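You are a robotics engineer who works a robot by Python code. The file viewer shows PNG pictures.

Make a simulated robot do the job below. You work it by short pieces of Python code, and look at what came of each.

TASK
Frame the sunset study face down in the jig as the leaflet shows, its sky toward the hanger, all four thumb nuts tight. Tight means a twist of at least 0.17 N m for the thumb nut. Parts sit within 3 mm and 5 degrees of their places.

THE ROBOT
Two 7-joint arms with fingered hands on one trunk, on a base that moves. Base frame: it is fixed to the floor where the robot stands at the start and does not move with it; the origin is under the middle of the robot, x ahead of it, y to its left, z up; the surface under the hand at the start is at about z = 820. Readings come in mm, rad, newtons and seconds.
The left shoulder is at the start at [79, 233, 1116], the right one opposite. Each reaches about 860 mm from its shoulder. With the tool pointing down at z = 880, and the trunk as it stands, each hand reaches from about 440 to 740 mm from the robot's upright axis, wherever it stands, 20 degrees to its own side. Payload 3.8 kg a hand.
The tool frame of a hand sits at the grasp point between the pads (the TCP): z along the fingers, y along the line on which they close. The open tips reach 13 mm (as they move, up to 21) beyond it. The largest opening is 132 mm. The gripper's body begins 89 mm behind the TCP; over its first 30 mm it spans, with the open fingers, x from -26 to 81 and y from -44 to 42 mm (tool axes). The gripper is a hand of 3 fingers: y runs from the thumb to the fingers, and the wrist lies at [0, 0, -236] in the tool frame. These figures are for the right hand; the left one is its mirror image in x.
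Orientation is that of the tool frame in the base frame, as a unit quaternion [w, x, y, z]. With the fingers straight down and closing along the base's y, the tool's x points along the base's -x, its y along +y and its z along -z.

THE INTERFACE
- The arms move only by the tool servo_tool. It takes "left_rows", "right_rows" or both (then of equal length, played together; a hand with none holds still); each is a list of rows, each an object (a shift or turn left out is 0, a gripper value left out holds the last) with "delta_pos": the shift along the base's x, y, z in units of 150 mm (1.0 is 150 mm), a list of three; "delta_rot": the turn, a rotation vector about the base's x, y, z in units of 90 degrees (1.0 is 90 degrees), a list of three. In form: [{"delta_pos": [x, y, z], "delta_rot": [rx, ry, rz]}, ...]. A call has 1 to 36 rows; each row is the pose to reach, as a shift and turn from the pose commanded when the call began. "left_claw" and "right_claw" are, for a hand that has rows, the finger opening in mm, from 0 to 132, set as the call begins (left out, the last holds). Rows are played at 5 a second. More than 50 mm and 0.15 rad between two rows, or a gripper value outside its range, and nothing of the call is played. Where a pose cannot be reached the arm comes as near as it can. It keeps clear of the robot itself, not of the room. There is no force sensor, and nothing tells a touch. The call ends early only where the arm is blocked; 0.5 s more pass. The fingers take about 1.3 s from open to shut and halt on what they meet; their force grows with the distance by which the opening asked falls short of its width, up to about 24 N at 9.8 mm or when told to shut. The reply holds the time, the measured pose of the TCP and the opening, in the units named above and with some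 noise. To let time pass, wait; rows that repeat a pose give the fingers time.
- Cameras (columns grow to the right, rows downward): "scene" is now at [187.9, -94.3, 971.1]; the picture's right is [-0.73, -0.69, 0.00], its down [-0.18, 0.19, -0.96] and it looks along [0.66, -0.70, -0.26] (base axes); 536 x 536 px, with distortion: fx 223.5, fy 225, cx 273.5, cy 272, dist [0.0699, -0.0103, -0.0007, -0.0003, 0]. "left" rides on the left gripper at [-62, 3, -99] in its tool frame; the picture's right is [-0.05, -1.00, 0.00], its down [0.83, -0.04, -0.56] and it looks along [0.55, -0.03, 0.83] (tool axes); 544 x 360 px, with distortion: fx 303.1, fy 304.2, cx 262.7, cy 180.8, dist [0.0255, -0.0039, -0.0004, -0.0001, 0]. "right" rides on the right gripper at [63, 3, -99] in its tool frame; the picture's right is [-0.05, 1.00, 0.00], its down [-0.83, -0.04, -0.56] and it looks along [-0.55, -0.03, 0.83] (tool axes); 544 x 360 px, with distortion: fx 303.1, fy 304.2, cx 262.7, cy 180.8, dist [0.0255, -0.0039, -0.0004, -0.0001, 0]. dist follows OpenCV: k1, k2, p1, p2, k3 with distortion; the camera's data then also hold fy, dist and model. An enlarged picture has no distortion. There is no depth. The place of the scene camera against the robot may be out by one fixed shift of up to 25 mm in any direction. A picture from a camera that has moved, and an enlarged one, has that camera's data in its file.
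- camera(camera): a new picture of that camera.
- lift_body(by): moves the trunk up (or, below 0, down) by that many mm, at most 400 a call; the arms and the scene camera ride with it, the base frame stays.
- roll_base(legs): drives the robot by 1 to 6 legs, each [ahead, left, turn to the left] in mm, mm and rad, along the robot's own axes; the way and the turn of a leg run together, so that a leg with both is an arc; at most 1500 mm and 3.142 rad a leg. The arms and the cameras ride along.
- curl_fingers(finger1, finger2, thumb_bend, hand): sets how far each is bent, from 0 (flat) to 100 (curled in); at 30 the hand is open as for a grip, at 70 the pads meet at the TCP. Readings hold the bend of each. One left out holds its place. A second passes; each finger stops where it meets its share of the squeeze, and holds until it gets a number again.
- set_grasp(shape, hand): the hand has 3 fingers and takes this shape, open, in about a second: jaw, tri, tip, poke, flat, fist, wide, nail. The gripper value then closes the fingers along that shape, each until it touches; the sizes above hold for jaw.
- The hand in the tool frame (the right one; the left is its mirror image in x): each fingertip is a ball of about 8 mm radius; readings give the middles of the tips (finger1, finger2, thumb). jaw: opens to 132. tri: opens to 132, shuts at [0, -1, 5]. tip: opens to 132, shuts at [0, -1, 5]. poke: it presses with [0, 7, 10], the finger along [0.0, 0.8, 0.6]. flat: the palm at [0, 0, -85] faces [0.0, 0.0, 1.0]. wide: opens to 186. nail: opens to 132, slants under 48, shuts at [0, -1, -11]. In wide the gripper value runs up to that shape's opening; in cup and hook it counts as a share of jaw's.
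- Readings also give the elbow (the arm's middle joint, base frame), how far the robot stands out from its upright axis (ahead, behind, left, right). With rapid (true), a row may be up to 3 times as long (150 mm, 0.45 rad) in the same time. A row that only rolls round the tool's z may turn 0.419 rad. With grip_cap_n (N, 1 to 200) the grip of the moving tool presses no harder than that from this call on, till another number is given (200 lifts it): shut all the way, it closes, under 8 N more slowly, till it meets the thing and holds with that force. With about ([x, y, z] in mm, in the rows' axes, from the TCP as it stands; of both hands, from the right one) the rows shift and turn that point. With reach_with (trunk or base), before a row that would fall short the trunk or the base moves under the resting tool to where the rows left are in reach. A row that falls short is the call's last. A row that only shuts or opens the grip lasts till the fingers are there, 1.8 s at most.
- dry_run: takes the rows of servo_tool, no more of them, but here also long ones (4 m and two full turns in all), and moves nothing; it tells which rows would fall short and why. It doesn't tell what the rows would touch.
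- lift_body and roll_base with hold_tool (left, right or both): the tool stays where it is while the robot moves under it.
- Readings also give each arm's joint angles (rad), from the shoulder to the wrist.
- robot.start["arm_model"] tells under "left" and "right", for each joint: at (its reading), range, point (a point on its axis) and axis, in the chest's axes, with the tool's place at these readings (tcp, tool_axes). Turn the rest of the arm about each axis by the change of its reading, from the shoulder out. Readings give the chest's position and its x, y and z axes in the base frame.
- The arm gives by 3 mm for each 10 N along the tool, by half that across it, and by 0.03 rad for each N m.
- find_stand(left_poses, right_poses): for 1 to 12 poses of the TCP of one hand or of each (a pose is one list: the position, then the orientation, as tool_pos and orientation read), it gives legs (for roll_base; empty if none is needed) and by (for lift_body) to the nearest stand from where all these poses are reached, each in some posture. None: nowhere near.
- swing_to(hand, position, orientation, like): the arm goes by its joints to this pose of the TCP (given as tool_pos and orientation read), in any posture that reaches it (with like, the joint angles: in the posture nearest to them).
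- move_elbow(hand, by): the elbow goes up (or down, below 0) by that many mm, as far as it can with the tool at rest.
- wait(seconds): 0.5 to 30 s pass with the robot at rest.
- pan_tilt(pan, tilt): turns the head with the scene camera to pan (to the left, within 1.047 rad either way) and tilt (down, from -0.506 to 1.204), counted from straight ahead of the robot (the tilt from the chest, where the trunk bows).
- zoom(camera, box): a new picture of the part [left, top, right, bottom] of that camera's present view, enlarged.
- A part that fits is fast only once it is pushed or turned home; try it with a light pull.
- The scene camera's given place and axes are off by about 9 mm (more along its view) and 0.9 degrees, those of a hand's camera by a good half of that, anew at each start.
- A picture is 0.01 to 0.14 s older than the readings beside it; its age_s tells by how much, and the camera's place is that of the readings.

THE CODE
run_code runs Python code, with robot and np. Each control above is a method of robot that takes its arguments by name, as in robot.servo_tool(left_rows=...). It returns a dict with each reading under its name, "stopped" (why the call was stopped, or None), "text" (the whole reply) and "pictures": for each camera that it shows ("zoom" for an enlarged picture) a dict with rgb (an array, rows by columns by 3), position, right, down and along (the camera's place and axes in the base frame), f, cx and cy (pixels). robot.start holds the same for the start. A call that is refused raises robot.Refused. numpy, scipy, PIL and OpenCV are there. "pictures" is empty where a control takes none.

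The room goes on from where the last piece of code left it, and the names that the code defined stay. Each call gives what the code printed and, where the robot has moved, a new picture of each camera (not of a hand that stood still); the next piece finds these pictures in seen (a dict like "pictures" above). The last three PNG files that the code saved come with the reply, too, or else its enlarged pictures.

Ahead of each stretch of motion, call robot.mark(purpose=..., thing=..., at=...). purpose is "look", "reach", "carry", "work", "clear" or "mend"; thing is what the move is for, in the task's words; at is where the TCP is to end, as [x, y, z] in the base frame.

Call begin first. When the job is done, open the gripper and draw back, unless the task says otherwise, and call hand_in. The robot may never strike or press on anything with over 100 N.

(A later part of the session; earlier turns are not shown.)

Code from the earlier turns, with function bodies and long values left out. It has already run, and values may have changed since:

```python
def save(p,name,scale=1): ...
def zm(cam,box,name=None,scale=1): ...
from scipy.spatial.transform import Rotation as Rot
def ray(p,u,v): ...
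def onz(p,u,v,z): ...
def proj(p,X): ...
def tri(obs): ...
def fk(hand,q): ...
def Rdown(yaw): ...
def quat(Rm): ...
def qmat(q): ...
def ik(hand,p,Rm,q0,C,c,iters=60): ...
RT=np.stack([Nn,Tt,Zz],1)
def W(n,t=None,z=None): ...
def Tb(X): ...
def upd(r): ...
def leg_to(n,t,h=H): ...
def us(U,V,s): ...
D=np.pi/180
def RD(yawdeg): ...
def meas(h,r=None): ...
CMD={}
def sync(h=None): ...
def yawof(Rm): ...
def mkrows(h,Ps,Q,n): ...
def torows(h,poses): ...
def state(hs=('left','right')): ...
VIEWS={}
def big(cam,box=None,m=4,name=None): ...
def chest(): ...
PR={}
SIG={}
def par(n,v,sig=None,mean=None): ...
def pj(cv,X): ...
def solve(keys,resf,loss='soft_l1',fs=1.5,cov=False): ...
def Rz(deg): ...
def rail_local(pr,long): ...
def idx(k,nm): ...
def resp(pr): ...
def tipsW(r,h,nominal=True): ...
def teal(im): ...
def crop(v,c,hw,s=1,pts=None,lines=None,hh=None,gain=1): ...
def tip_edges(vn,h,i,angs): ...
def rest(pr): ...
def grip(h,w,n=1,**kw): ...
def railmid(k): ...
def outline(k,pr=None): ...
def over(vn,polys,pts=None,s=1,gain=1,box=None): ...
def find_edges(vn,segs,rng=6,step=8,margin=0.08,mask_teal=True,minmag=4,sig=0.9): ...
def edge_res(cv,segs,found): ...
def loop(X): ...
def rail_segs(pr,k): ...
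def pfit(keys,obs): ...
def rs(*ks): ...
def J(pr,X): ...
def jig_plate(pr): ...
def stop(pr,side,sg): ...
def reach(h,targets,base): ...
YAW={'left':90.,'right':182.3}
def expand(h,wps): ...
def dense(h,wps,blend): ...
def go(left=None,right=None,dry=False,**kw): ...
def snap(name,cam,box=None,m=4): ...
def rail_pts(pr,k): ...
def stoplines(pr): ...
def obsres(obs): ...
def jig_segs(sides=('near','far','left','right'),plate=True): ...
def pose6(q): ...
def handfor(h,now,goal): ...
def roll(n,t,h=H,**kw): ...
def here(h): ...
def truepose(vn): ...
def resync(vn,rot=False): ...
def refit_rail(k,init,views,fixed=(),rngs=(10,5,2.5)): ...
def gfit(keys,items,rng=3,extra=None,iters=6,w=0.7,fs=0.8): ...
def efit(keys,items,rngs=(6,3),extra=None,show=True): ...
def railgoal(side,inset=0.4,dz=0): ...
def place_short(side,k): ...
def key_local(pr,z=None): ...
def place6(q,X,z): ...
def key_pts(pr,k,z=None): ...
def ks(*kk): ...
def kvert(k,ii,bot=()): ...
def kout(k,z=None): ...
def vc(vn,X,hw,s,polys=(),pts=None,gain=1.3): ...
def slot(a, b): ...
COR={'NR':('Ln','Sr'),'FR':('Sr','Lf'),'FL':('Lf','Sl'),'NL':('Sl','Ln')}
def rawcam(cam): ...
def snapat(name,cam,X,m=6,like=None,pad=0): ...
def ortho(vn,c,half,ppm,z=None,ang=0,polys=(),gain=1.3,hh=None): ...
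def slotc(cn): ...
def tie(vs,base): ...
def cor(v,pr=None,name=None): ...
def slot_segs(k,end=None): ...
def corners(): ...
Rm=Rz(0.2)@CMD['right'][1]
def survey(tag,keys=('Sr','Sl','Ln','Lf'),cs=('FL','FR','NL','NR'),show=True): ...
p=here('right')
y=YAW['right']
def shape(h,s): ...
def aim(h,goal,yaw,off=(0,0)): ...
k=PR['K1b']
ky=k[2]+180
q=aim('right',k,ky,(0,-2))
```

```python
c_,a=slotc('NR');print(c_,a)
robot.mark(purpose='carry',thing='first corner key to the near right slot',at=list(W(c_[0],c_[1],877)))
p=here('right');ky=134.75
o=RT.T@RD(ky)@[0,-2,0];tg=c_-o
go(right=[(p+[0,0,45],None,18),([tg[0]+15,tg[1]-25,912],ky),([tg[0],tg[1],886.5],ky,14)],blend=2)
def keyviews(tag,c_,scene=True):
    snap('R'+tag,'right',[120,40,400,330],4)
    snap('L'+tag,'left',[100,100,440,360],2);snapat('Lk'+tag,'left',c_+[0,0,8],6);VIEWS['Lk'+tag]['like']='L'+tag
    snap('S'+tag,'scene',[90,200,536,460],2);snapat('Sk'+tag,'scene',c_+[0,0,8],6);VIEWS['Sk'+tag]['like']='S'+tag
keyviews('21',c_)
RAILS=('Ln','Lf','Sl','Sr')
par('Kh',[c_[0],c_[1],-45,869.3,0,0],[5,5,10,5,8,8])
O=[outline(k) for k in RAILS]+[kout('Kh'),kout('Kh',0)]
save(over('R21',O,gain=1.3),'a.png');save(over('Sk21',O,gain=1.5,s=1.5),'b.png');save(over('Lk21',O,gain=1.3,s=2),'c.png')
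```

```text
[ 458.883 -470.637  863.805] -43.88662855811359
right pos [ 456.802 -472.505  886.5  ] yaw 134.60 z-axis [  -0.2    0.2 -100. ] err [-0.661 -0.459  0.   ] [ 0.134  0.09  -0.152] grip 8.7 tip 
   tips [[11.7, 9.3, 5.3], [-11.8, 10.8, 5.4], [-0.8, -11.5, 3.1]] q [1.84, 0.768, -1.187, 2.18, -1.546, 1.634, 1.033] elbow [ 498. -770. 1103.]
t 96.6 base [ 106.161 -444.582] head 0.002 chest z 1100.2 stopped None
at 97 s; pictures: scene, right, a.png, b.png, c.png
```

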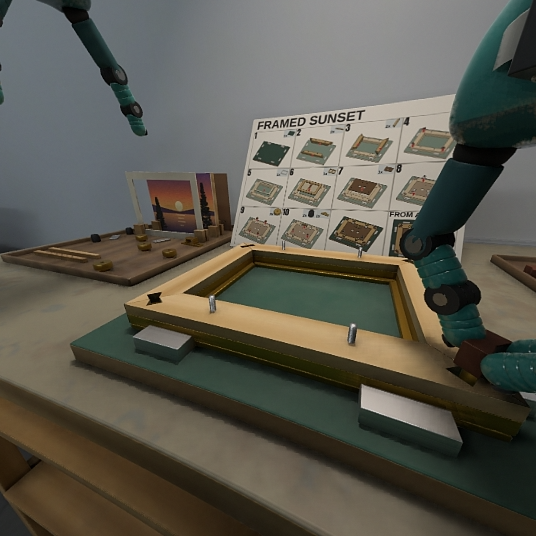

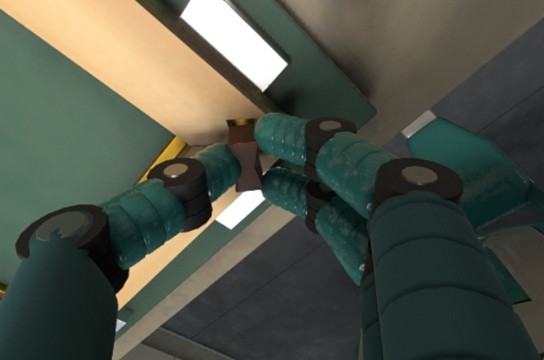

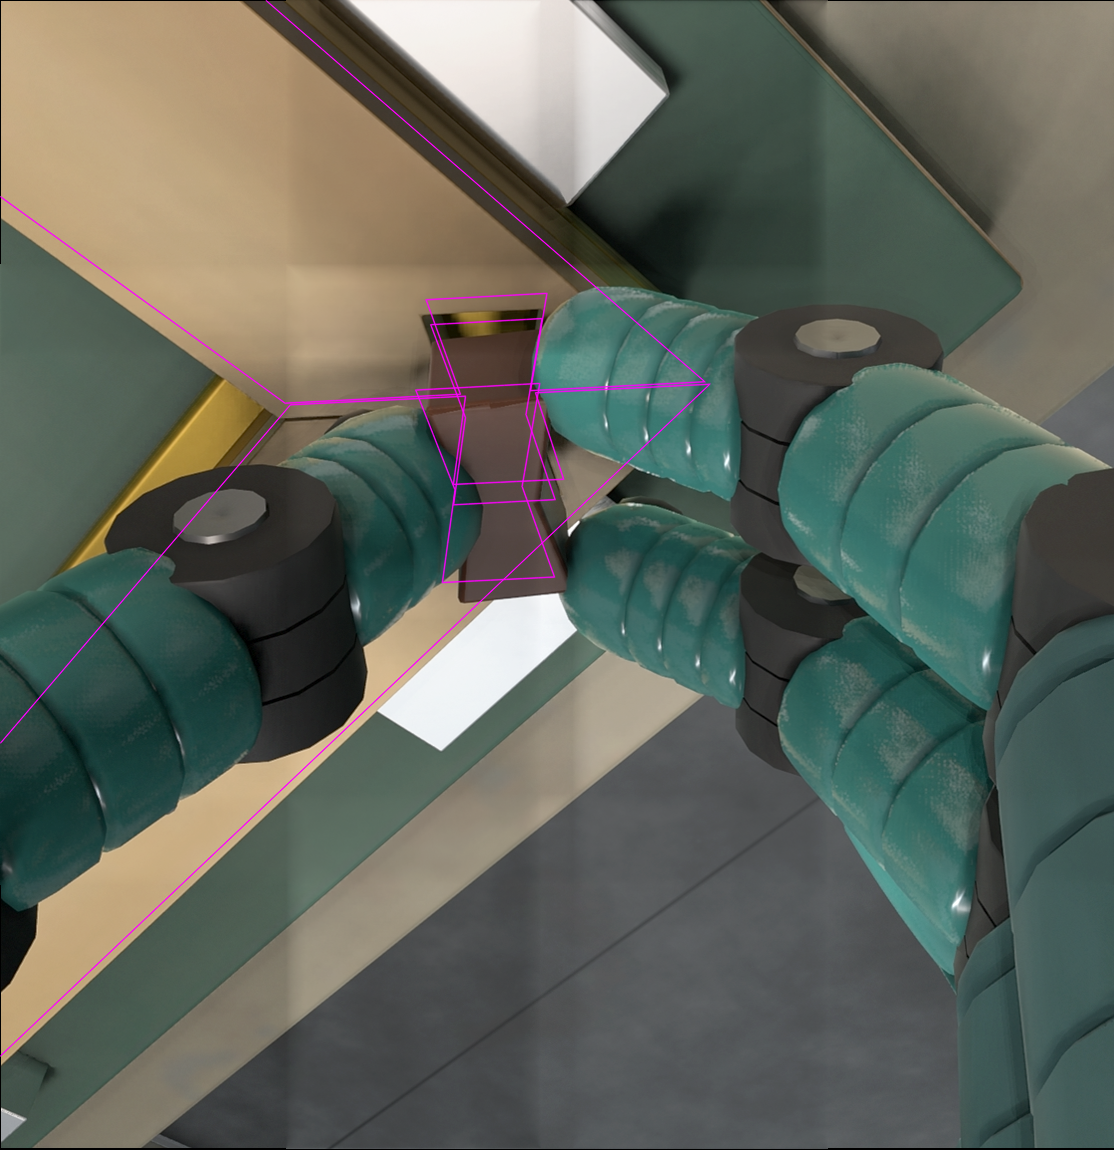

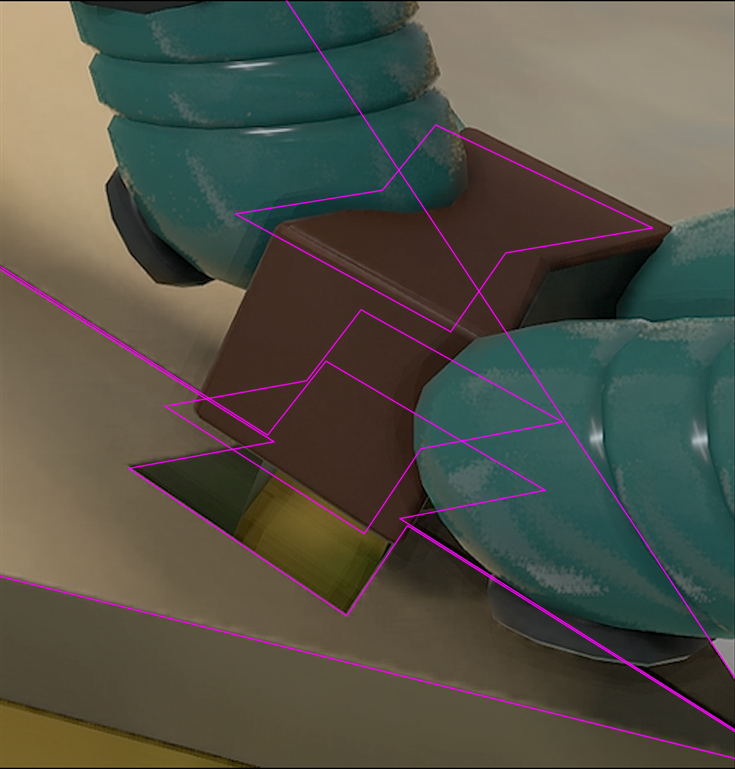

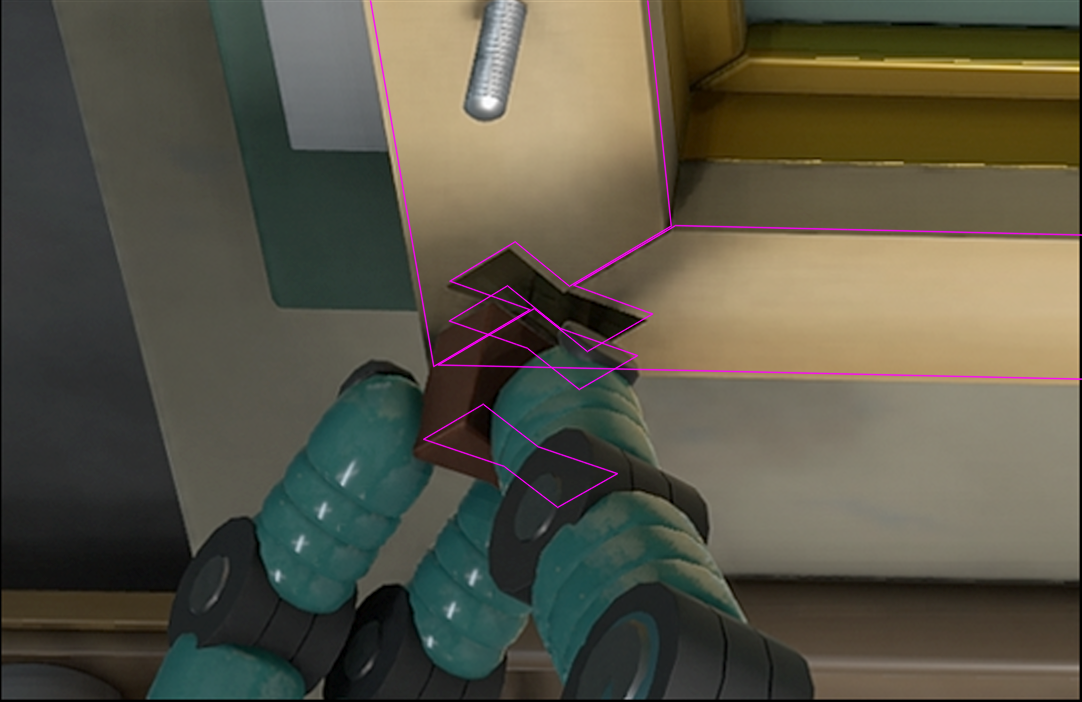

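```python
def prism_vis(top,bot,cpos):
    n=len(top);cen=(top.mean(0)+bot.mean(0))/2;up=top.mean(0)-bot.mean(0)
    vt=up@(cpos-top[0])>0;vb=-up@(cpos-bot[0])>0
    vs=[]
    for i in range(n):
        j=(i+1)%n;nn=np.cross(top[j]-top[i],up);d=cpos-top[i];vs.append(nn@d/np.linalg.norm(nn)/np.linalg.norm(d)>0.03)
    E=[]
    for i in range(n):
        j=(i+1)%n
        if vt or vs[i]:E.append((0,i,0,j))
        if vb or vs[i]:E.append((1,i,1,j))
        if vs[i] or vs[i-1]:E.append((0,i,1,i))
    return E
def key_segs(k,vn):
    E=prism_vis(key_pts(PR,k),key_pts(PR,k,0),cor(vn)['position'])
    def f(pr):
        X=[key_pts(pr,k),key_pts(pr,k,0)];return [(X[a][i],X[b][j]) for a,i,b,j in E]
    return f
def long_edges(*kk):
    def f(pr):
        out=[]
        for k in kk:
            X=rail_pts(pr,k)
            for A,B in ((X[5],X[6]),(X[11],X[0])):
                Q=np.linspace(A,B,5);out+=list(zip(Q[:-1],Q[1:]))
        return out
    return f
def show_found(vn,fn,rng=3,s=1,gain=1.5,box=None):
    segs=fn(PR);F=find_edges(vn,segs,rng);v=VIEWS[vn];h,w=v['rgb'].shape[:2];cv=cor(vn)
    c,hw,hh=((w/2,h/2),w/2,h/2) if box is None else (((box[0]+box[2])/2,(box[1]+box[3])/2),(box[2]-box[0])/2,(box[3]-box[1])/2)
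    return crop(v,c,hw,s,pts=np.vstack([p for _,p in F]) if F else None,lines=[pj(cv,np.array(sg)) for sg in segs],hh=hh,gain=gain)
efit(['v_L21','v_S21'],[('L21',rs('Ln','Lf','Sl')),('L21',jig_segs(('left',))),('S21',rs('Ln','Lf','Sl')),('S21',jig_segs(('near',),False))],rngs=(8,3))
efit(['v_L21','v_S21'],[('L21',rs('Ln','Lf','Sl')),('L21',jig_segs(('left',))),('S21',rs('Ln','Lf','Sl')),('S21',jig_segs(('near',),False)),('Lk21',slot_segs('Ln',0)),('Sk21',slot_segs('Ln',0))],rngs=(4,3))
pfit(['v_R21'],[('R21',lambda pr:np.vstack([rail_pts(pr,'Sr')[[6,9,8]]]),[(279,419),(541,309),(420,316)])])
efit(['v_R21'],[('R21',long_edges('Ln','Sr')),('R21',slot_segs('Sr',1)),('R21',jig_segs(('right','near')))],rngs=(6,3))
pfit(['Kh'],[('R21',lambda pr:np.vstack([key_pts(pr,'Kh')[[0,5,2,3]],key_pts(pr,'Kh',0)[[0]]]),[(428,414),(546,404),(459,600),(567,592),(433,346)]),
 ('Sk21',lambda pr:np.vstack([key_pts(pr,'Kh')[[2,0,5]],key_pts(pr,'Kh',0)[[2,3]]]),np.array([(279,226),(468,127),(671,229),(194,410),(389,543)])/1.5)])
SIG['keyd']=(PR['keyd'].copy(),np.array([.5,.5,.5,.5]))
efit(['Kh','keyd'],[(vn,key_segs('Kh',vn)) for vn in ('R21','Sk21','Lk21')],rngs=(6,4,3))
print(slotc('NR'))
save(show_found('R21',key_segs('Kh','R21'),s=2.2,box=[340,260,660,640]),'a.png');save(show_found('Sk21',key_segs('Kh','Sk21'),s=1.6),'b.png')
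```

```text
[('L21', 306, 0.23), ('L21', 131, 0.22), ('S21', 286, 0.2), ('S21', 80, 0.16)]
[('L21', 307, 0.25), ('L21', 131, 0.25), ('S21', 287, 0.24), ('S21', 80, 0.24), ('Lk21', 66, 0.25), ('Sk21', 60, 0.27)]
[('v_R21', array([ 0.001,  0.   ,  0.   ,  0.538, -1.663,  0.111]))] res [ 0.2 -0.4 -0.1  0.4 -0.  -0.2]
[('R21', 118, 0.24), ('R21', 69, 0.26), ('R21', 90, 0.3)]
[('Kh', array([ 458.245, -471.473,  -43.078,  869.787,    1.362,   -2.283]))] res [-4.  -0.1  3.3 -3.3 -1.3  4.1  3.6  0.4 -1.7 -2.1 -4.7 -1.  -4.6 -2.1  7.5  2.7 -3.3  0.6  2.8  0.7]
[('R21', 79, 0.74), ('Sk21', 79, 0.57), ('Lk21', 60, 0.88)]
Kh [ 458.231 -471.879  -43.46   869.689    0.526   -2.238] +- [0.045 0.039 0.15  0.045 0.17  0.192]
keyd [21.616 11.589  6.017 15.394] +- [0.055 0.05  0.118 0.053]
(array([ 458.883, -470.637,  863.805]), np.float64(-43.88662855811359))
at 97 s; pictures: a.png, b.png
```

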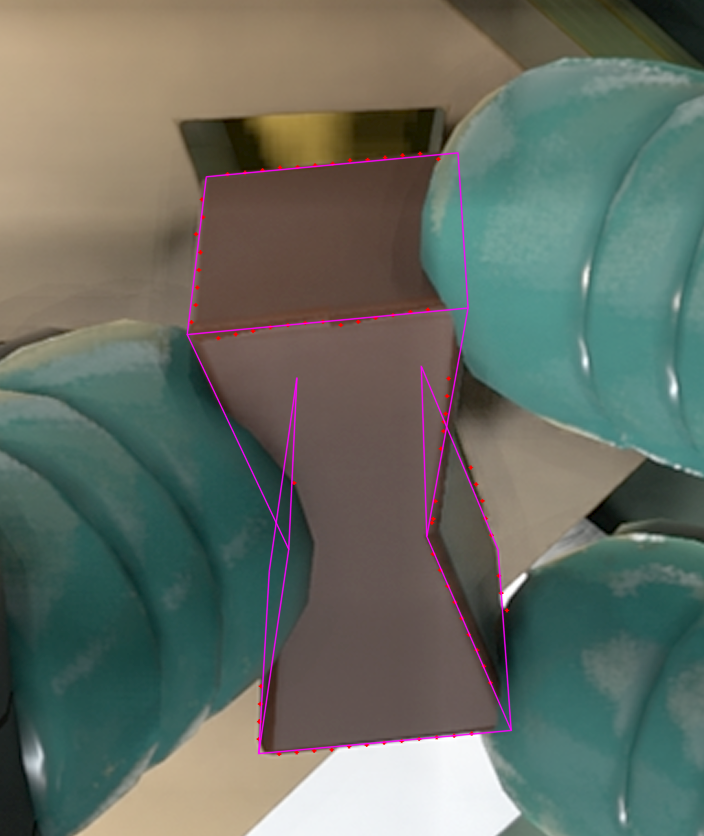

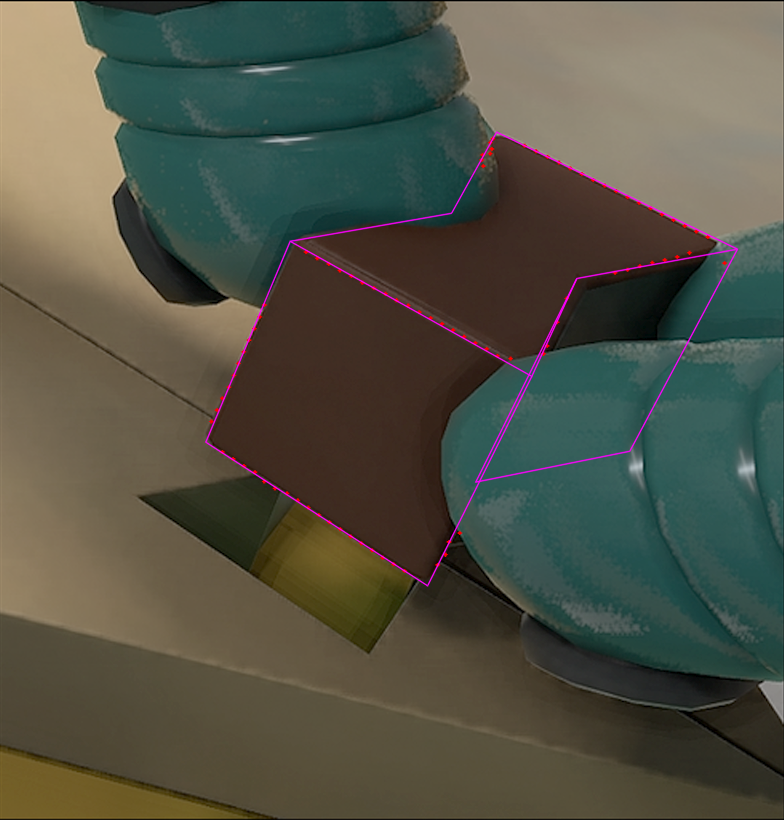

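```python
def keygoal(cn,k,dz,off=(0,0)):
    c_,a=slotc(cn);a=a+180*np.round((PR[k][2]-a)/180);return c_+[0,0,dz]+Rz(a)@[off[0],off[1],0],Rz(a)
def to6(p,Rm):
    a=np.degrees(np.arctan2(Rm[1,0],Rm[0,0]));rv=Rot.from_matrix(Rm@Rz(-a)).as_rotvec()/D;return np.array([p[0],p[1],a+rv[2],p[2],rv[0],rv[1]])
def movepart(h,k,goals,blend=0.5,**kw):
    now=pose6(PR[k]);y=YAW[h];wp=[]
    for g,v in goals:
        p,Rm=handfor(h,now,g);wp.append((p,Rm,v))
    y0=yawof(CMD[h][1]);r=go(**{h:wp},blend=blend,**kw);YAW[h]=y+((yawof(CMD[h][1])-y0+180)%360-180)
    PR[k]=to6(*goals[-1][0]);SIG[k]=(PR[k].copy(),np.array([3,3,5,3,4,4.]))
    return r
def keyfit(tag,cn,k='Kh',views=('R','Sk','Lk'),rngs=(10,6,3)):
    a_,b_=COR[cn]
    base=[('L'+tag,rs('Ln','Lf','Sl')),('L'+tag,jig_segs(('left',))),('S'+tag,rs('Ln','Lf','Sl')),('S'+tag,jig_segs(('near',),False))]
    efit(['v_L'+tag,'v_S'+tag],base,rngs=(8,3,2),show=False)
    efit(['v_R'+tag],[('R'+tag,long_edges(a_,b_)),('R'+tag,jig_segs())],rngs=(24,12,6,3))
    efit([k],[(vn+tag,key_segs(k,vn+tag)) for vn in views],rngs=rngs)
    g=keygoal(cn,k,0);print('offset in key axes',(pose6(PR[k])[0]-g[0])@g[1],'yaw',PR[k][2]-to6(*g)[2])
    cc=pose6(PR[k])[0]+[0,0,7];O=[outline(a_),outline(b_),kout(k),kout(k,0)]
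    save(np.hstack([vc('R'+tag,cc,200,1.3,O),vc('Sk'+tag,cc,260 if cn=='NR' else 130,1 if cn=='NR' else 2,O,gain=1.6),vc('Lk'+tag,cc,130,2,O)]),'a.png')
movepart('right','Kh',[(keygoal('NR','Kh',1.5),3)])
keyviews('22',slotc('NR')[0]);keyfit('22','NR')
```

```text
right pos [ 458.982 -472.01   882.2  ] yaw 134.05 z-axis [ -4.1  -1.  -99.9] err [ 0.21  -1.362  0.066] [-0.082  0.093 -0.296] grip 8.7 tip 
   tips [[11.7, 9.3, 5.3], [-11.8, 10.8, 5.4], [-0.8, -11.5, 3.1]] q [1.834, 0.754, -1.19, 2.138, -1.522, 1.639, 1.012] elbow [ 499. -766. 1100.]
t 97.6 base [ 106.161 -444.582] head 0.002 chest z 1100.2 stopped None
[('R22', 118, 0.25), ('R22', 108, 0.55)]
[('R22', 82, 0.46), ('Sk22', 83, 0.63), ('Lk22', 56, 1.36)]
Kh [ 459.656 -470.461  -43.932  866.173   -0.12    -0.137] +- [0.039 0.034 0.13  0.022 0.143 0.167]
offset in key axes [0.435 0.663 2.368] yaw -0.0449985375908355
at 98 s; pictures: scene, right, a.png
```

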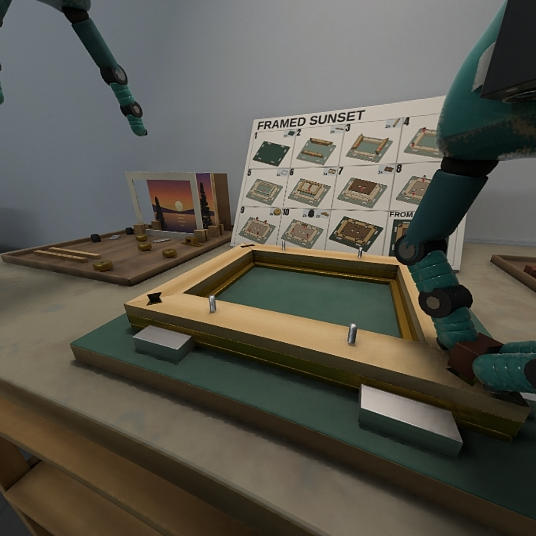

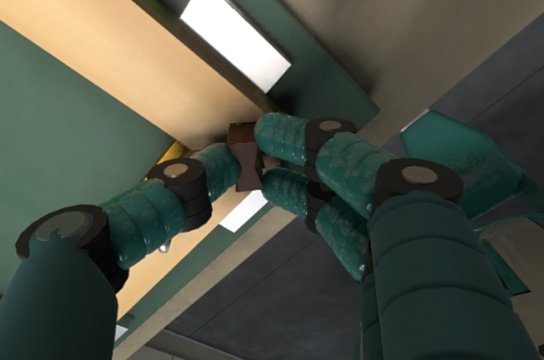

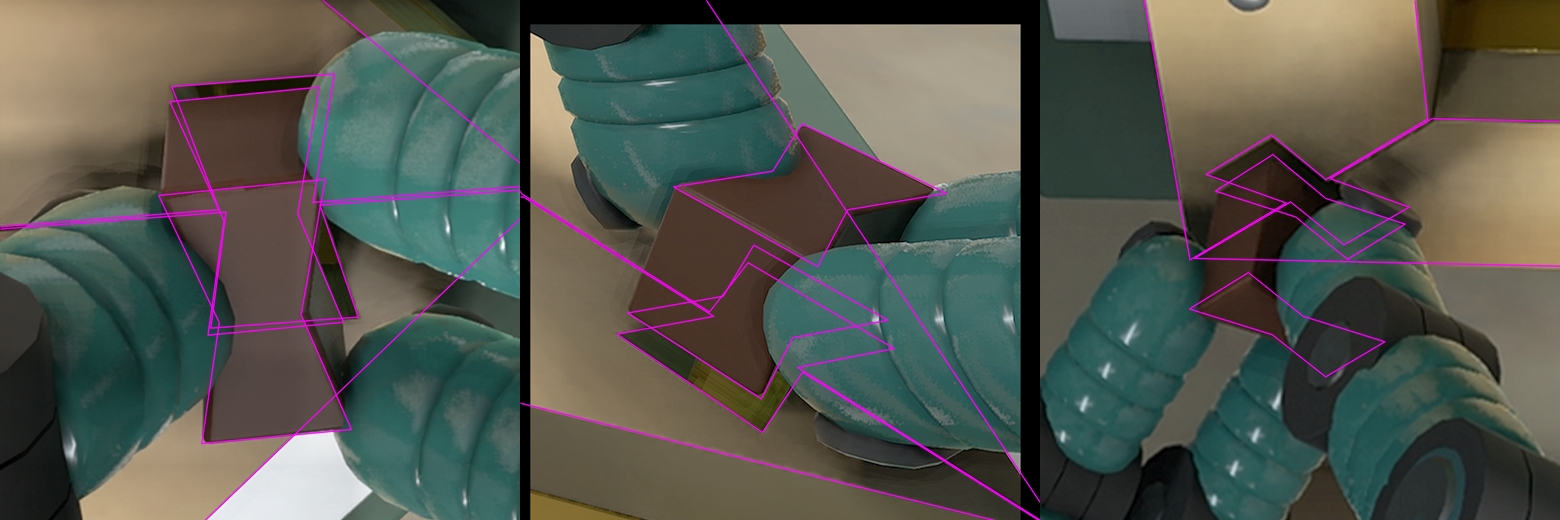

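```python
movepart('right','Kh',[(keygoal('NR','Kh',1.2),2),(keygoal('NR','Kh',-3.5),1.6)])
keyviews('23',slotc('NR')[0]);PR['Kh'][3]+=1;keyfit('23','NR',rngs=(20,10,5,3))
```

```text
right pos [ 457.037 -473.057  878.3  ] yaw 133.98 z-axis [ -3.7  -0.9 -99.9] err [-1.001 -2.198  2.032] [-0.136 -0.289 -0.407] grip 7.9 tip 
   tips [[11.7, 9.3, 5.3], [-12.6, 10.1, 3.9], [-0.2, -11.8, 3.8]] q [1.824, 0.757, -1.196, 2.143, -1.536, 1.632, 1.012] elbow [ 498. -768. 1095.]
t 98.7 base [ 106.161 -444.582] head 0.002 chest z 1100.3 stopped None
[('R23', 119, 0.32), ('R23', 86, 0.47)]
[('R23', 68, 1.03), ('Sk23', 65, 0.8), ('Lk23', 52, 1.62)]
Kh [ 458.895 -471.048  -44.004  861.916   -0.522    1.124] +- [0.054 0.045 0.191 0.027 0.175 0.208]
offset in key axes [ 0.294 -0.288 -1.89 ] yaw -0.11694548016803452
at 99 s; pictures: scene, right, a.png
```

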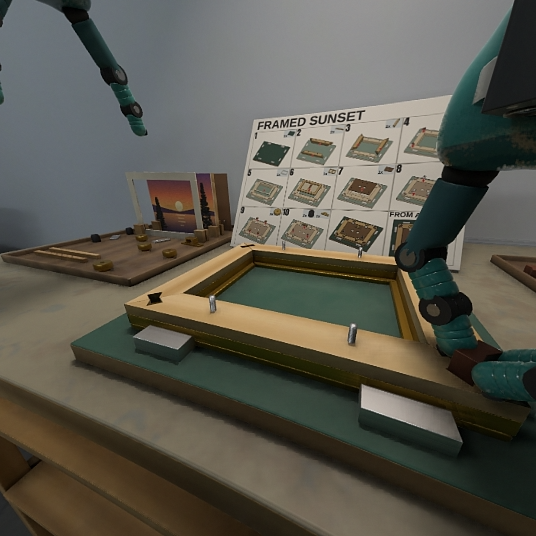

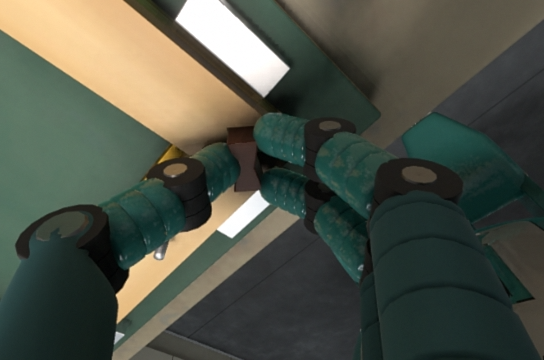

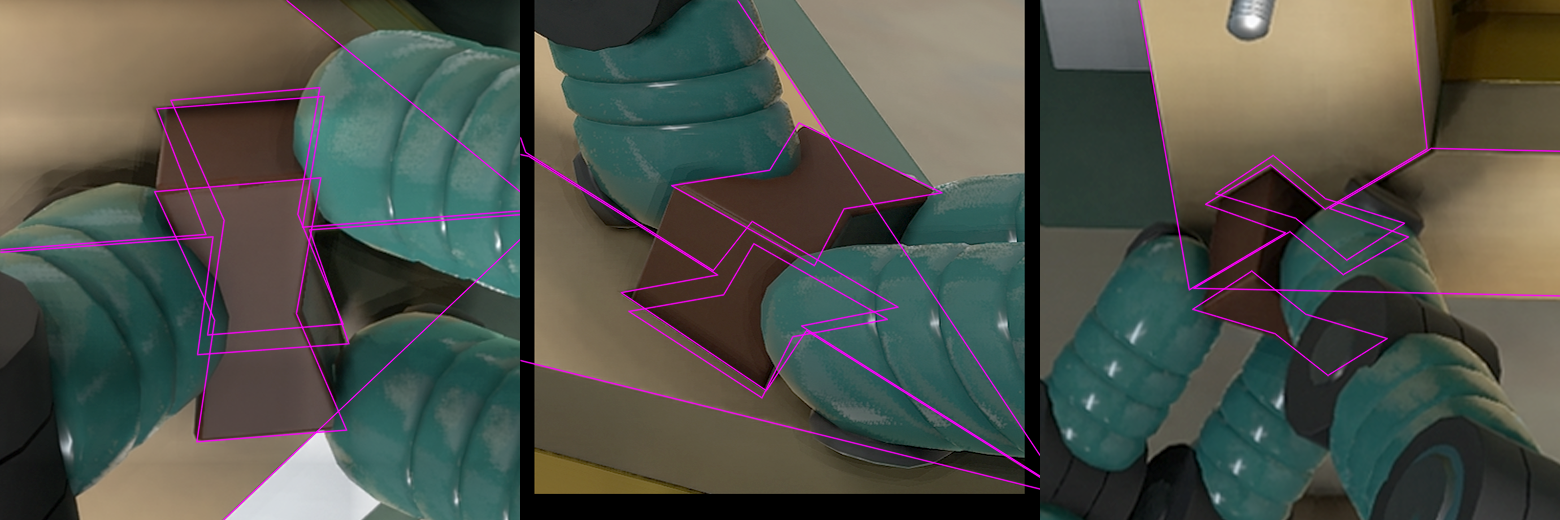

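```python
p=here('right');y=YAW['right']
go(right=[(p+[0.3,0.3,1.8],None,2)],rc=20,blend=0,hold=2,quiet=True)
go(right=[(p+[0.3,0.3,19],None,10)],blend=0.8)
snapat('Sk24','scene',slotc('NR')[0]+[0,0,8],5);save(over('Sk24',[],gain=1.5),'a.png')
```

```text
right pos [ 458.574 -472.836  895.7  ] yaw 134.05 z-axis [ -3.9  -1.  -99.9] err [ 0.236 -2.278  0.432] [-0.224 -0.156 -0.34 ] grip 21.2 tip 
   tips [[11.8, 18.6, 5.0], [-11.6, 17.6, 4.3], [0.1, -20.1, 4.2]] q [1.854, 0.763, -1.168, 2.14, -1.489, 1.655, 1.014] elbow [ 499. -767. 1107.]
t 100.8 base [ 106.161 -444.582] head 0.002 chest z 1100.2 stopped None
at 101 s; pictures: scene, right, a.png
```

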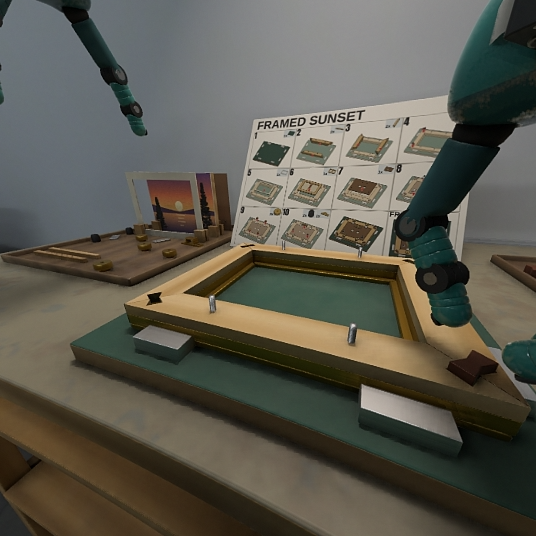

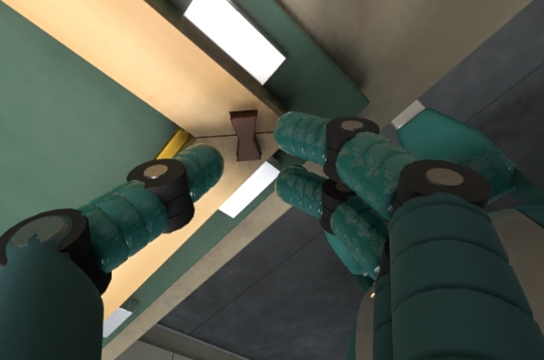

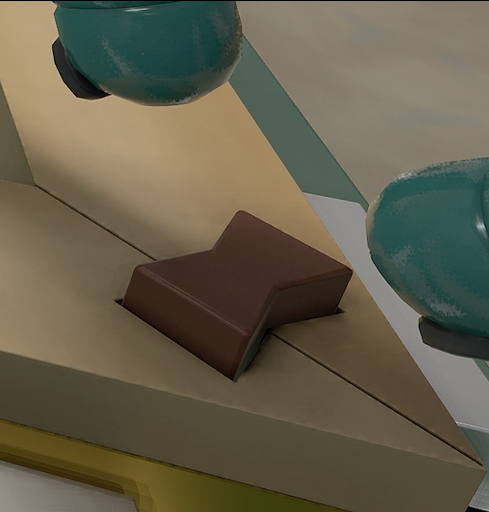

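```python
def top_segs(k,vn):
    E=[e for e in prism_vis(key_pts(PR,k),key_pts(PR,k,0),cor(vn)['position']) if e[0]==0 and e[2]==0]
    def f(pr):
        X=key_pts(pr,k);return [(X[i],X[j]) for a,i,b,j in E]
    return f
def seatfit(tag,cn,z0=-10,views=('R','Sk','Lk')):
    c_,a=slotc(cn);keyviews(tag,c_-[0,0,5]);a_,b_=COR[cn];k='Key'+cn
    par(k,[c_[0],c_[1],a,c_[2]+z0,0,0],[1,1,3,5,3,3])
    base=[('L'+tag,rs('Ln','Lf','Sl')),('L'+tag,jig_segs(('left',))),('S'+tag,rs('Ln','Lf','Sl')),('S'+tag,jig_segs(('near',),False))]
    efit(['v_L'+tag,'v_S'+tag],base,rngs=(8,3,2),show=False)
    efit(['v_R'+tag],[('R'+tag,long_edges(a_,b_)),('R'+tag,jig_segs())],rngs=(24,12,6,3),show=False)
    efit([k],[(vn+tag,top_segs(k,vn+tag)) for vn in views],rngs=(10,5,3))
    print('depth',c_[2]-PR[k][3])
    cc=pose6(PR[k])[0]+[0,0,12];O=[kout(k)]
    save(np.hstack([vc('R'+tag,cc,160,1.3,O),vc('Sk'+tag,cc,208 if cn=='NR' else 104,1 if cn=='NR' else 2,O,gain=1.6),vc('Lk'+tag,cc,104,2,O)]),'a.png')
seatfit('24','NR')
grip('right',0)
```

```text
[('R24', 57, 0.51), ('Sk24', 71, 0.51), ('Lk24', 48, 0.99)]
KeyNR [ 458.824 -470.684  -43.561  854.363   -1.455    0.209] +- [0.085 0.085 0.187 0.027 0.322 0.308]
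depth 9.44234736094495
right pos [ 458.521 -472.967  895.5  ] yaw 134.05 z-axis [ -3.9  -1.  -99.9] err [ 0.183 -2.409  0.232] [-0.224 -0.156 -0.34 ] grip 0.0 tip 
   tips [[11.5, 4.2, 4.9], [-12.4, 5.6, 3.3], [0.3, -3.4, 3.3]] q [1.854, 0.763, -1.168, 2.14, -1.489, 1.655, 1.014] elbow [ 499. -767. 1107.]
t 102.3 base [ 106.161 -444.582] head 0.002 chest z 1100.2 stopped None
at 102 s; pictures: scene, right, a.png
```

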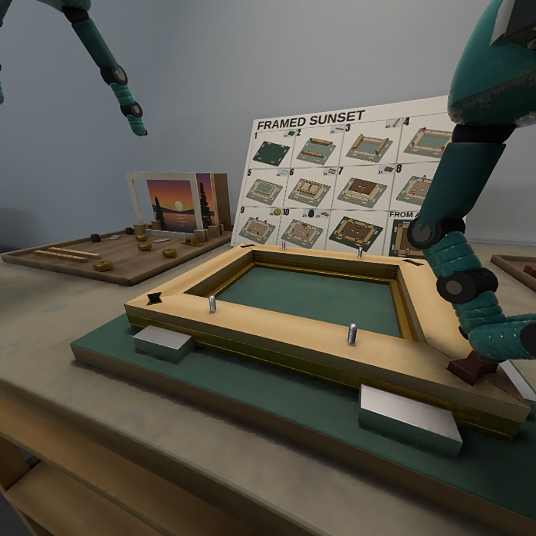

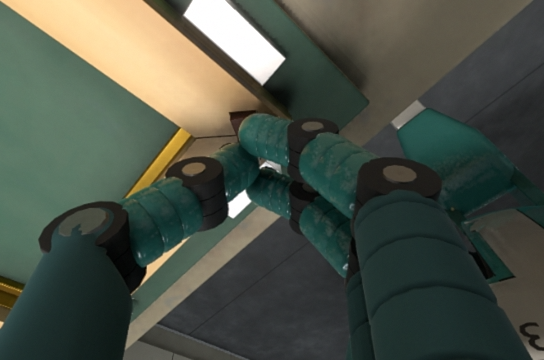

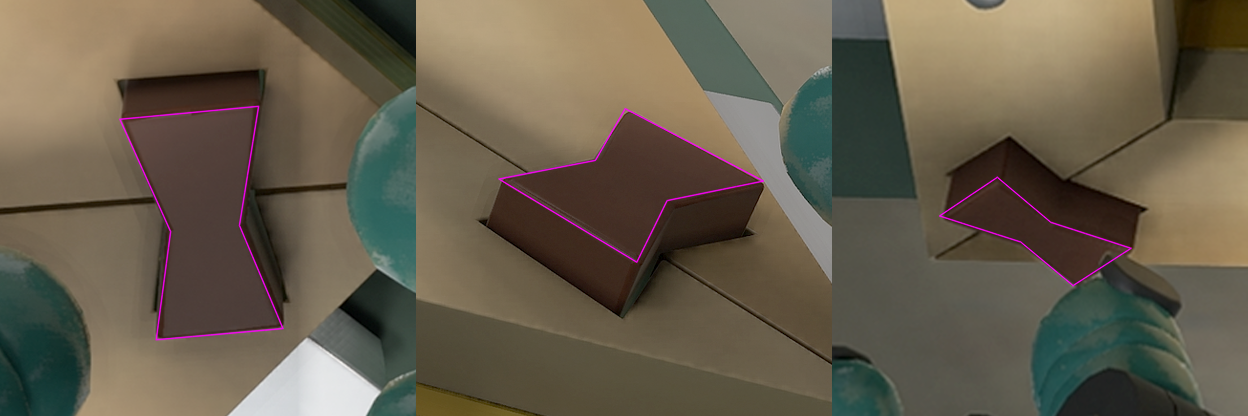

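```python
c_,a=slotc('NR')
robot.mark(purpose='work',thing='first corner key, pressed home',at=list(W(c_[0],c_[1],879)))
p=here('right');q=np.array([p[0]+0.6,p[1]+1.2,878.0])
go(right=[(q+[0,0,7],134.5,8),(q,134.5,3)],blend=0.5,hold=1)
go(right=[(q+[0,0,22],134.5,10)],blend=0.8,rc=22,hold=1)
seatfit('25','NR')
```

```text
right pos [ 457.883 -470.196  882.8  ] yaw 134.69 z-axis [  -0.3    0.5 -100. ] err [-1.055 -0.837  4.8  ] [0.269 0.18  0.193] grip 0.0 tip 
   tips [[11.9, 3.3, 3.0], [-12.3, 3.9, 2.4], [0.3, -3.4, 3.3]] q [1.831, 0.757, -1.19, 2.168, -1.559, 1.632, 1.026] elbow [ 499. -768. 1101.]
t 104.0 base [ 106.161 -444.582] head 0.002 chest z 1100.0 stopped None
right pos [ 458.697 -470.066  900.2  ] yaw 134.60 z-axis [  -0.5    0.3 -100. ] err [-0.241 -0.707  0.2  ] [0.179 0.315 0.098] grip 22.0 tip 
   tips [[12.7, 19.2, 4.8], [-12.1, 19.3, 5.3], [0.4, -20.5, 5.0]] q [1.861, 0.764, -1.161, 2.162, -1.513, 1.655, 1.028] elbow [ 499. -764. 1107.]
t 105.0 base [ 106.161 -444.582] head 0.002 chest z 1100.1 stopped None
[('R25', 57, 0.46), ('Sk25', 73, 0.59), ('Lk25', 53, 0.99)]
KeyNR [ 458.788 -470.819  -43.965  854.378   -1.577    0.288] +- [0.085 0.085 0.188 0.028 0.317 0.307]
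depth 9.427705994072198
at 105 s; pictures: scene, right, a.png
```

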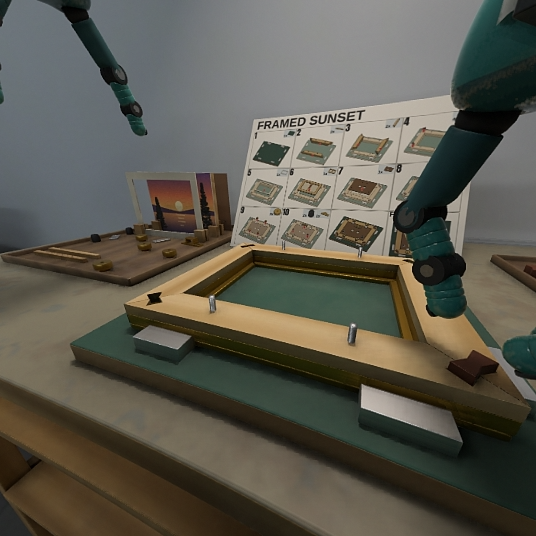

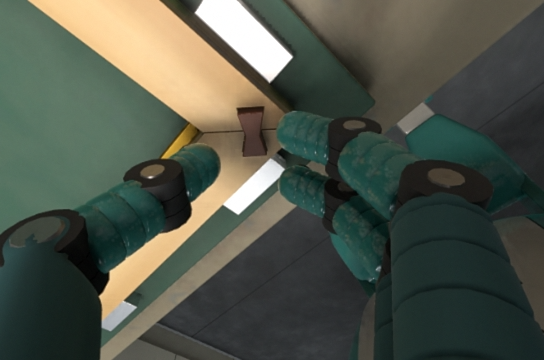

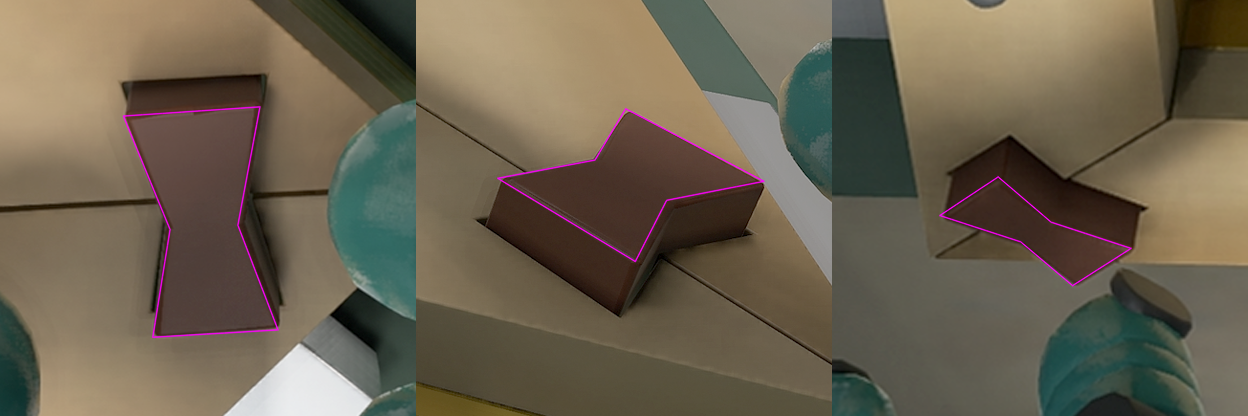

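```python
PR['keyd']=np.array([21.6,11.55,6.2,15.9]);PR['zfloor']=np.array([824.9])
def key_hover(k,yaw,via=None):
    q=PR[k];p=here('right')
    robot.mark(purpose='reach',thing='corner key',at=list(W(q[0],q[1],846)))
    o=RT.T@RD(yaw)@[0,-1.5,0]
    wp=[(p+[0,0,12],None,20)]+(via or [])+[([q[0]-o[0],q[1]-o[1],905],yaw),([q[0]-o[0],q[1]-o[1],866],yaw,16)]
    go(right=wp,blend=2,rc=20)
    snap('Rk','right',[120,40,400,330],3)
    par(k+'b',PR[k],[5,5,10])
    efit([k+'b'],[('Rk',key_segs(k+'b','Rk'))],rngs=(16,8,3));print(PR[k])
    save(vc('Rk',[*PR[k+'b'][:2],836],220,1.5,[kout(k+'b'),kout(k+'b',0)]),'a.png')
key_hover('K2',135.7)
```

```text
right pos [ 539.153 -641.442  866.4  ] yaw 135.42 z-axis [  -0.3   -0.6 -100. ] err [-1.043 -1.912  0.4  ] [-0.317  0.176 -0.276] grip 19.3 tip 
   tips [[11.6, 18.0, 5.5], [-11.7, 18.1, 5.2], [0.2, -18.7, 3.8]] q [1.627, 1.258, -1.129, 2.117, -1.564, 1.55, 0.44] elbow [ 412. -912. 1110.]
t 107.4 base [ 106.161 -444.582] head 0.002 chest z 1101.0 stopped None
[('Rk', 100, 0.76)]
K2b [ 542.355 -637.872  -45.099] +- [0.047 0.053 0.198]
[ 541.243 -638.456  -44.349]
at 107 s; pictures: scene, right, a.png
```

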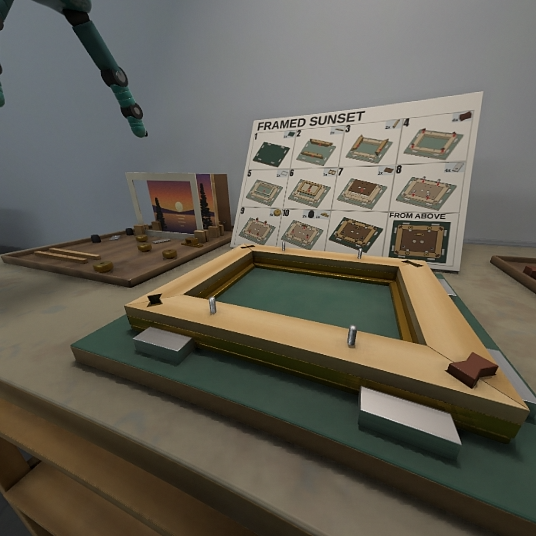

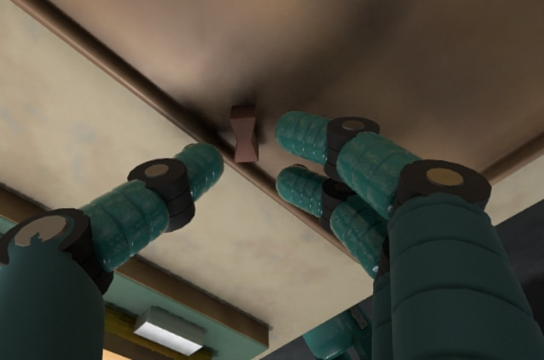

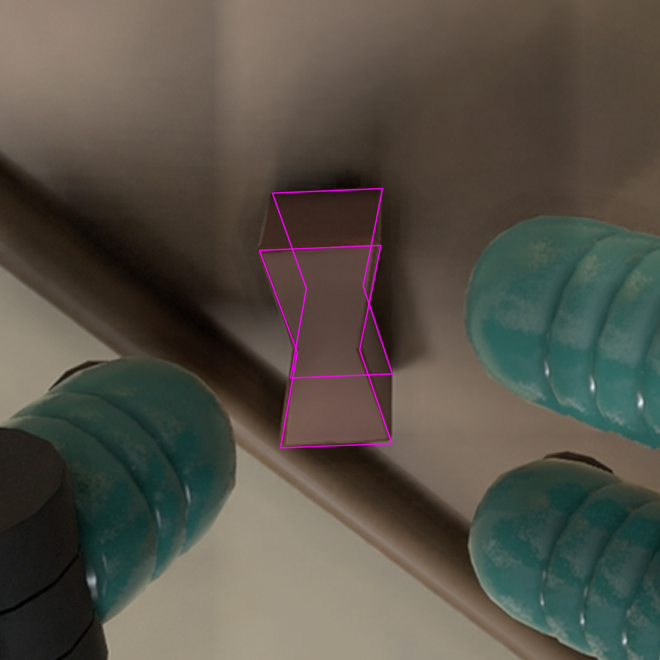

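```python
CMD['right']=(CMD['right'][0]+W(-0.3,-1.2,0),CMD['right'][1])
def key_pick(k,yaw,z):
    q=aim('right',PR[k+'b'],yaw,(0,-1.2))
    go(right=[([q[0],q[1],z+6],yaw,10),([q[0],q[1],z],yaw,4)],blend=0.8)
    r=grip('right',0,n=2,grip_cap_n=10)
    snap('Rg','right',[170,90,350,250],3);save(VIEWS['Rg'],'b.png')
key_pick('K2',135.2,845.0)
```

```text
right pos [ 542.968 -637.641  848.2  ] yaw 134.95 z-axis [   0.2   -0.  -100. ] err [0.716 0.371 3.2  ] [-0.022 -0.113 -0.253] grip 19.5 tip 
   tips [[11.6, 18.0, 5.5], [-11.7, 18.1, 5.2], [0.4, -18.4, 3.7]] q [1.597, 1.234, -1.145, 2.101, -1.607, 1.525, 0.447] elbow [ 418. -907. 1100.]
t 108.4 base [ 106.161 -444.582] head 0.002 chest z 1101.2 stopped None
right pos [ 543.244 -637.524  848.2  ] yaw 134.95 z-axis [   0.2    0.2 -100. ] err [0.992 0.488 3.2  ] [ 0.091 -0.134 -0.253] grip 5.4 tip 
   tips [[12.6, 8.5, 6.0], [-12.3, 10.5, 4.7], [0.0, -11.3, 4.2]] q [1.597, 1.236, -1.143, 2.101, -1.609, 1.524, 0.447] elbow [ 415. -911. 1100.]
t 109.9 base [ 106.161 -444.582] head 0.002 chest z 1101.1 stopped None
at 110 s; pictures: scene, right, b.png
```

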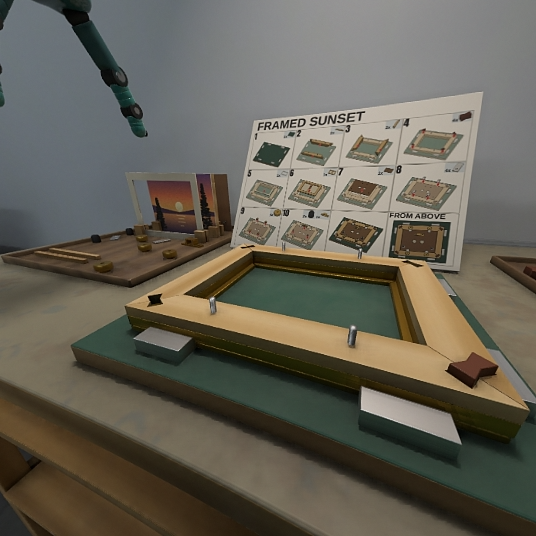

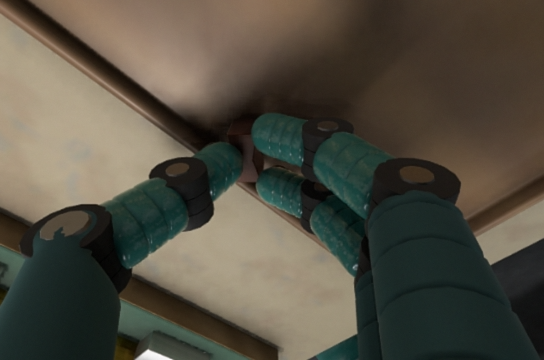

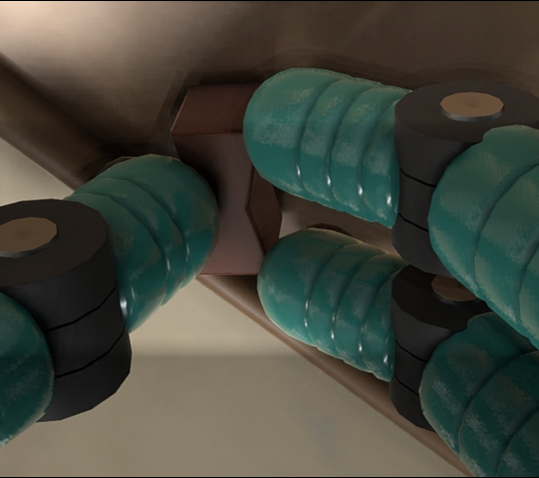

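```python
p=here('right')
go(right=[(p+[0,0,6],None,3),(p+[3,-22,6],None,8)],blend=0.8)
snap('Rg','right',[170,90,350,250],4)
pr_=Tb(meas('right')[0]);o=RT.T@RD(135)@[0,-1.2,0]
par('Kh',[pr_[0]+o[0],pr_[1]+o[1],-45,pr_[2]-23.3,0,0],[5,5,10,3,15,15])
save(over('Rg',[kout('Kh'),kout('Kh',0)],gain=1.6,s=1.5),'a.png')
```

```text
right pos [ 545.155 -661.386  851.1  ] yaw 135.01 z-axis [  -0.3   -0.4 -100. ] err [-0.097 -1.374  0.1  ] [-0.203  0.156 -0.189] grip 1.8 tip 
   tips [[11.8, 6.2, 3.4], [-12.6, 4.6, 4.5], [0.0, -8.4, 3.7]] q [1.578, 1.295, -1.129, 2.1, -1.59, 1.518, 0.387] elbow [ 402. -922. 1103.]
t 111.6 base [ 106.161 -444.582] head 0.002 chest z 1101.1 stopped None
at 112 s; pictures: scene, right, a.png
```

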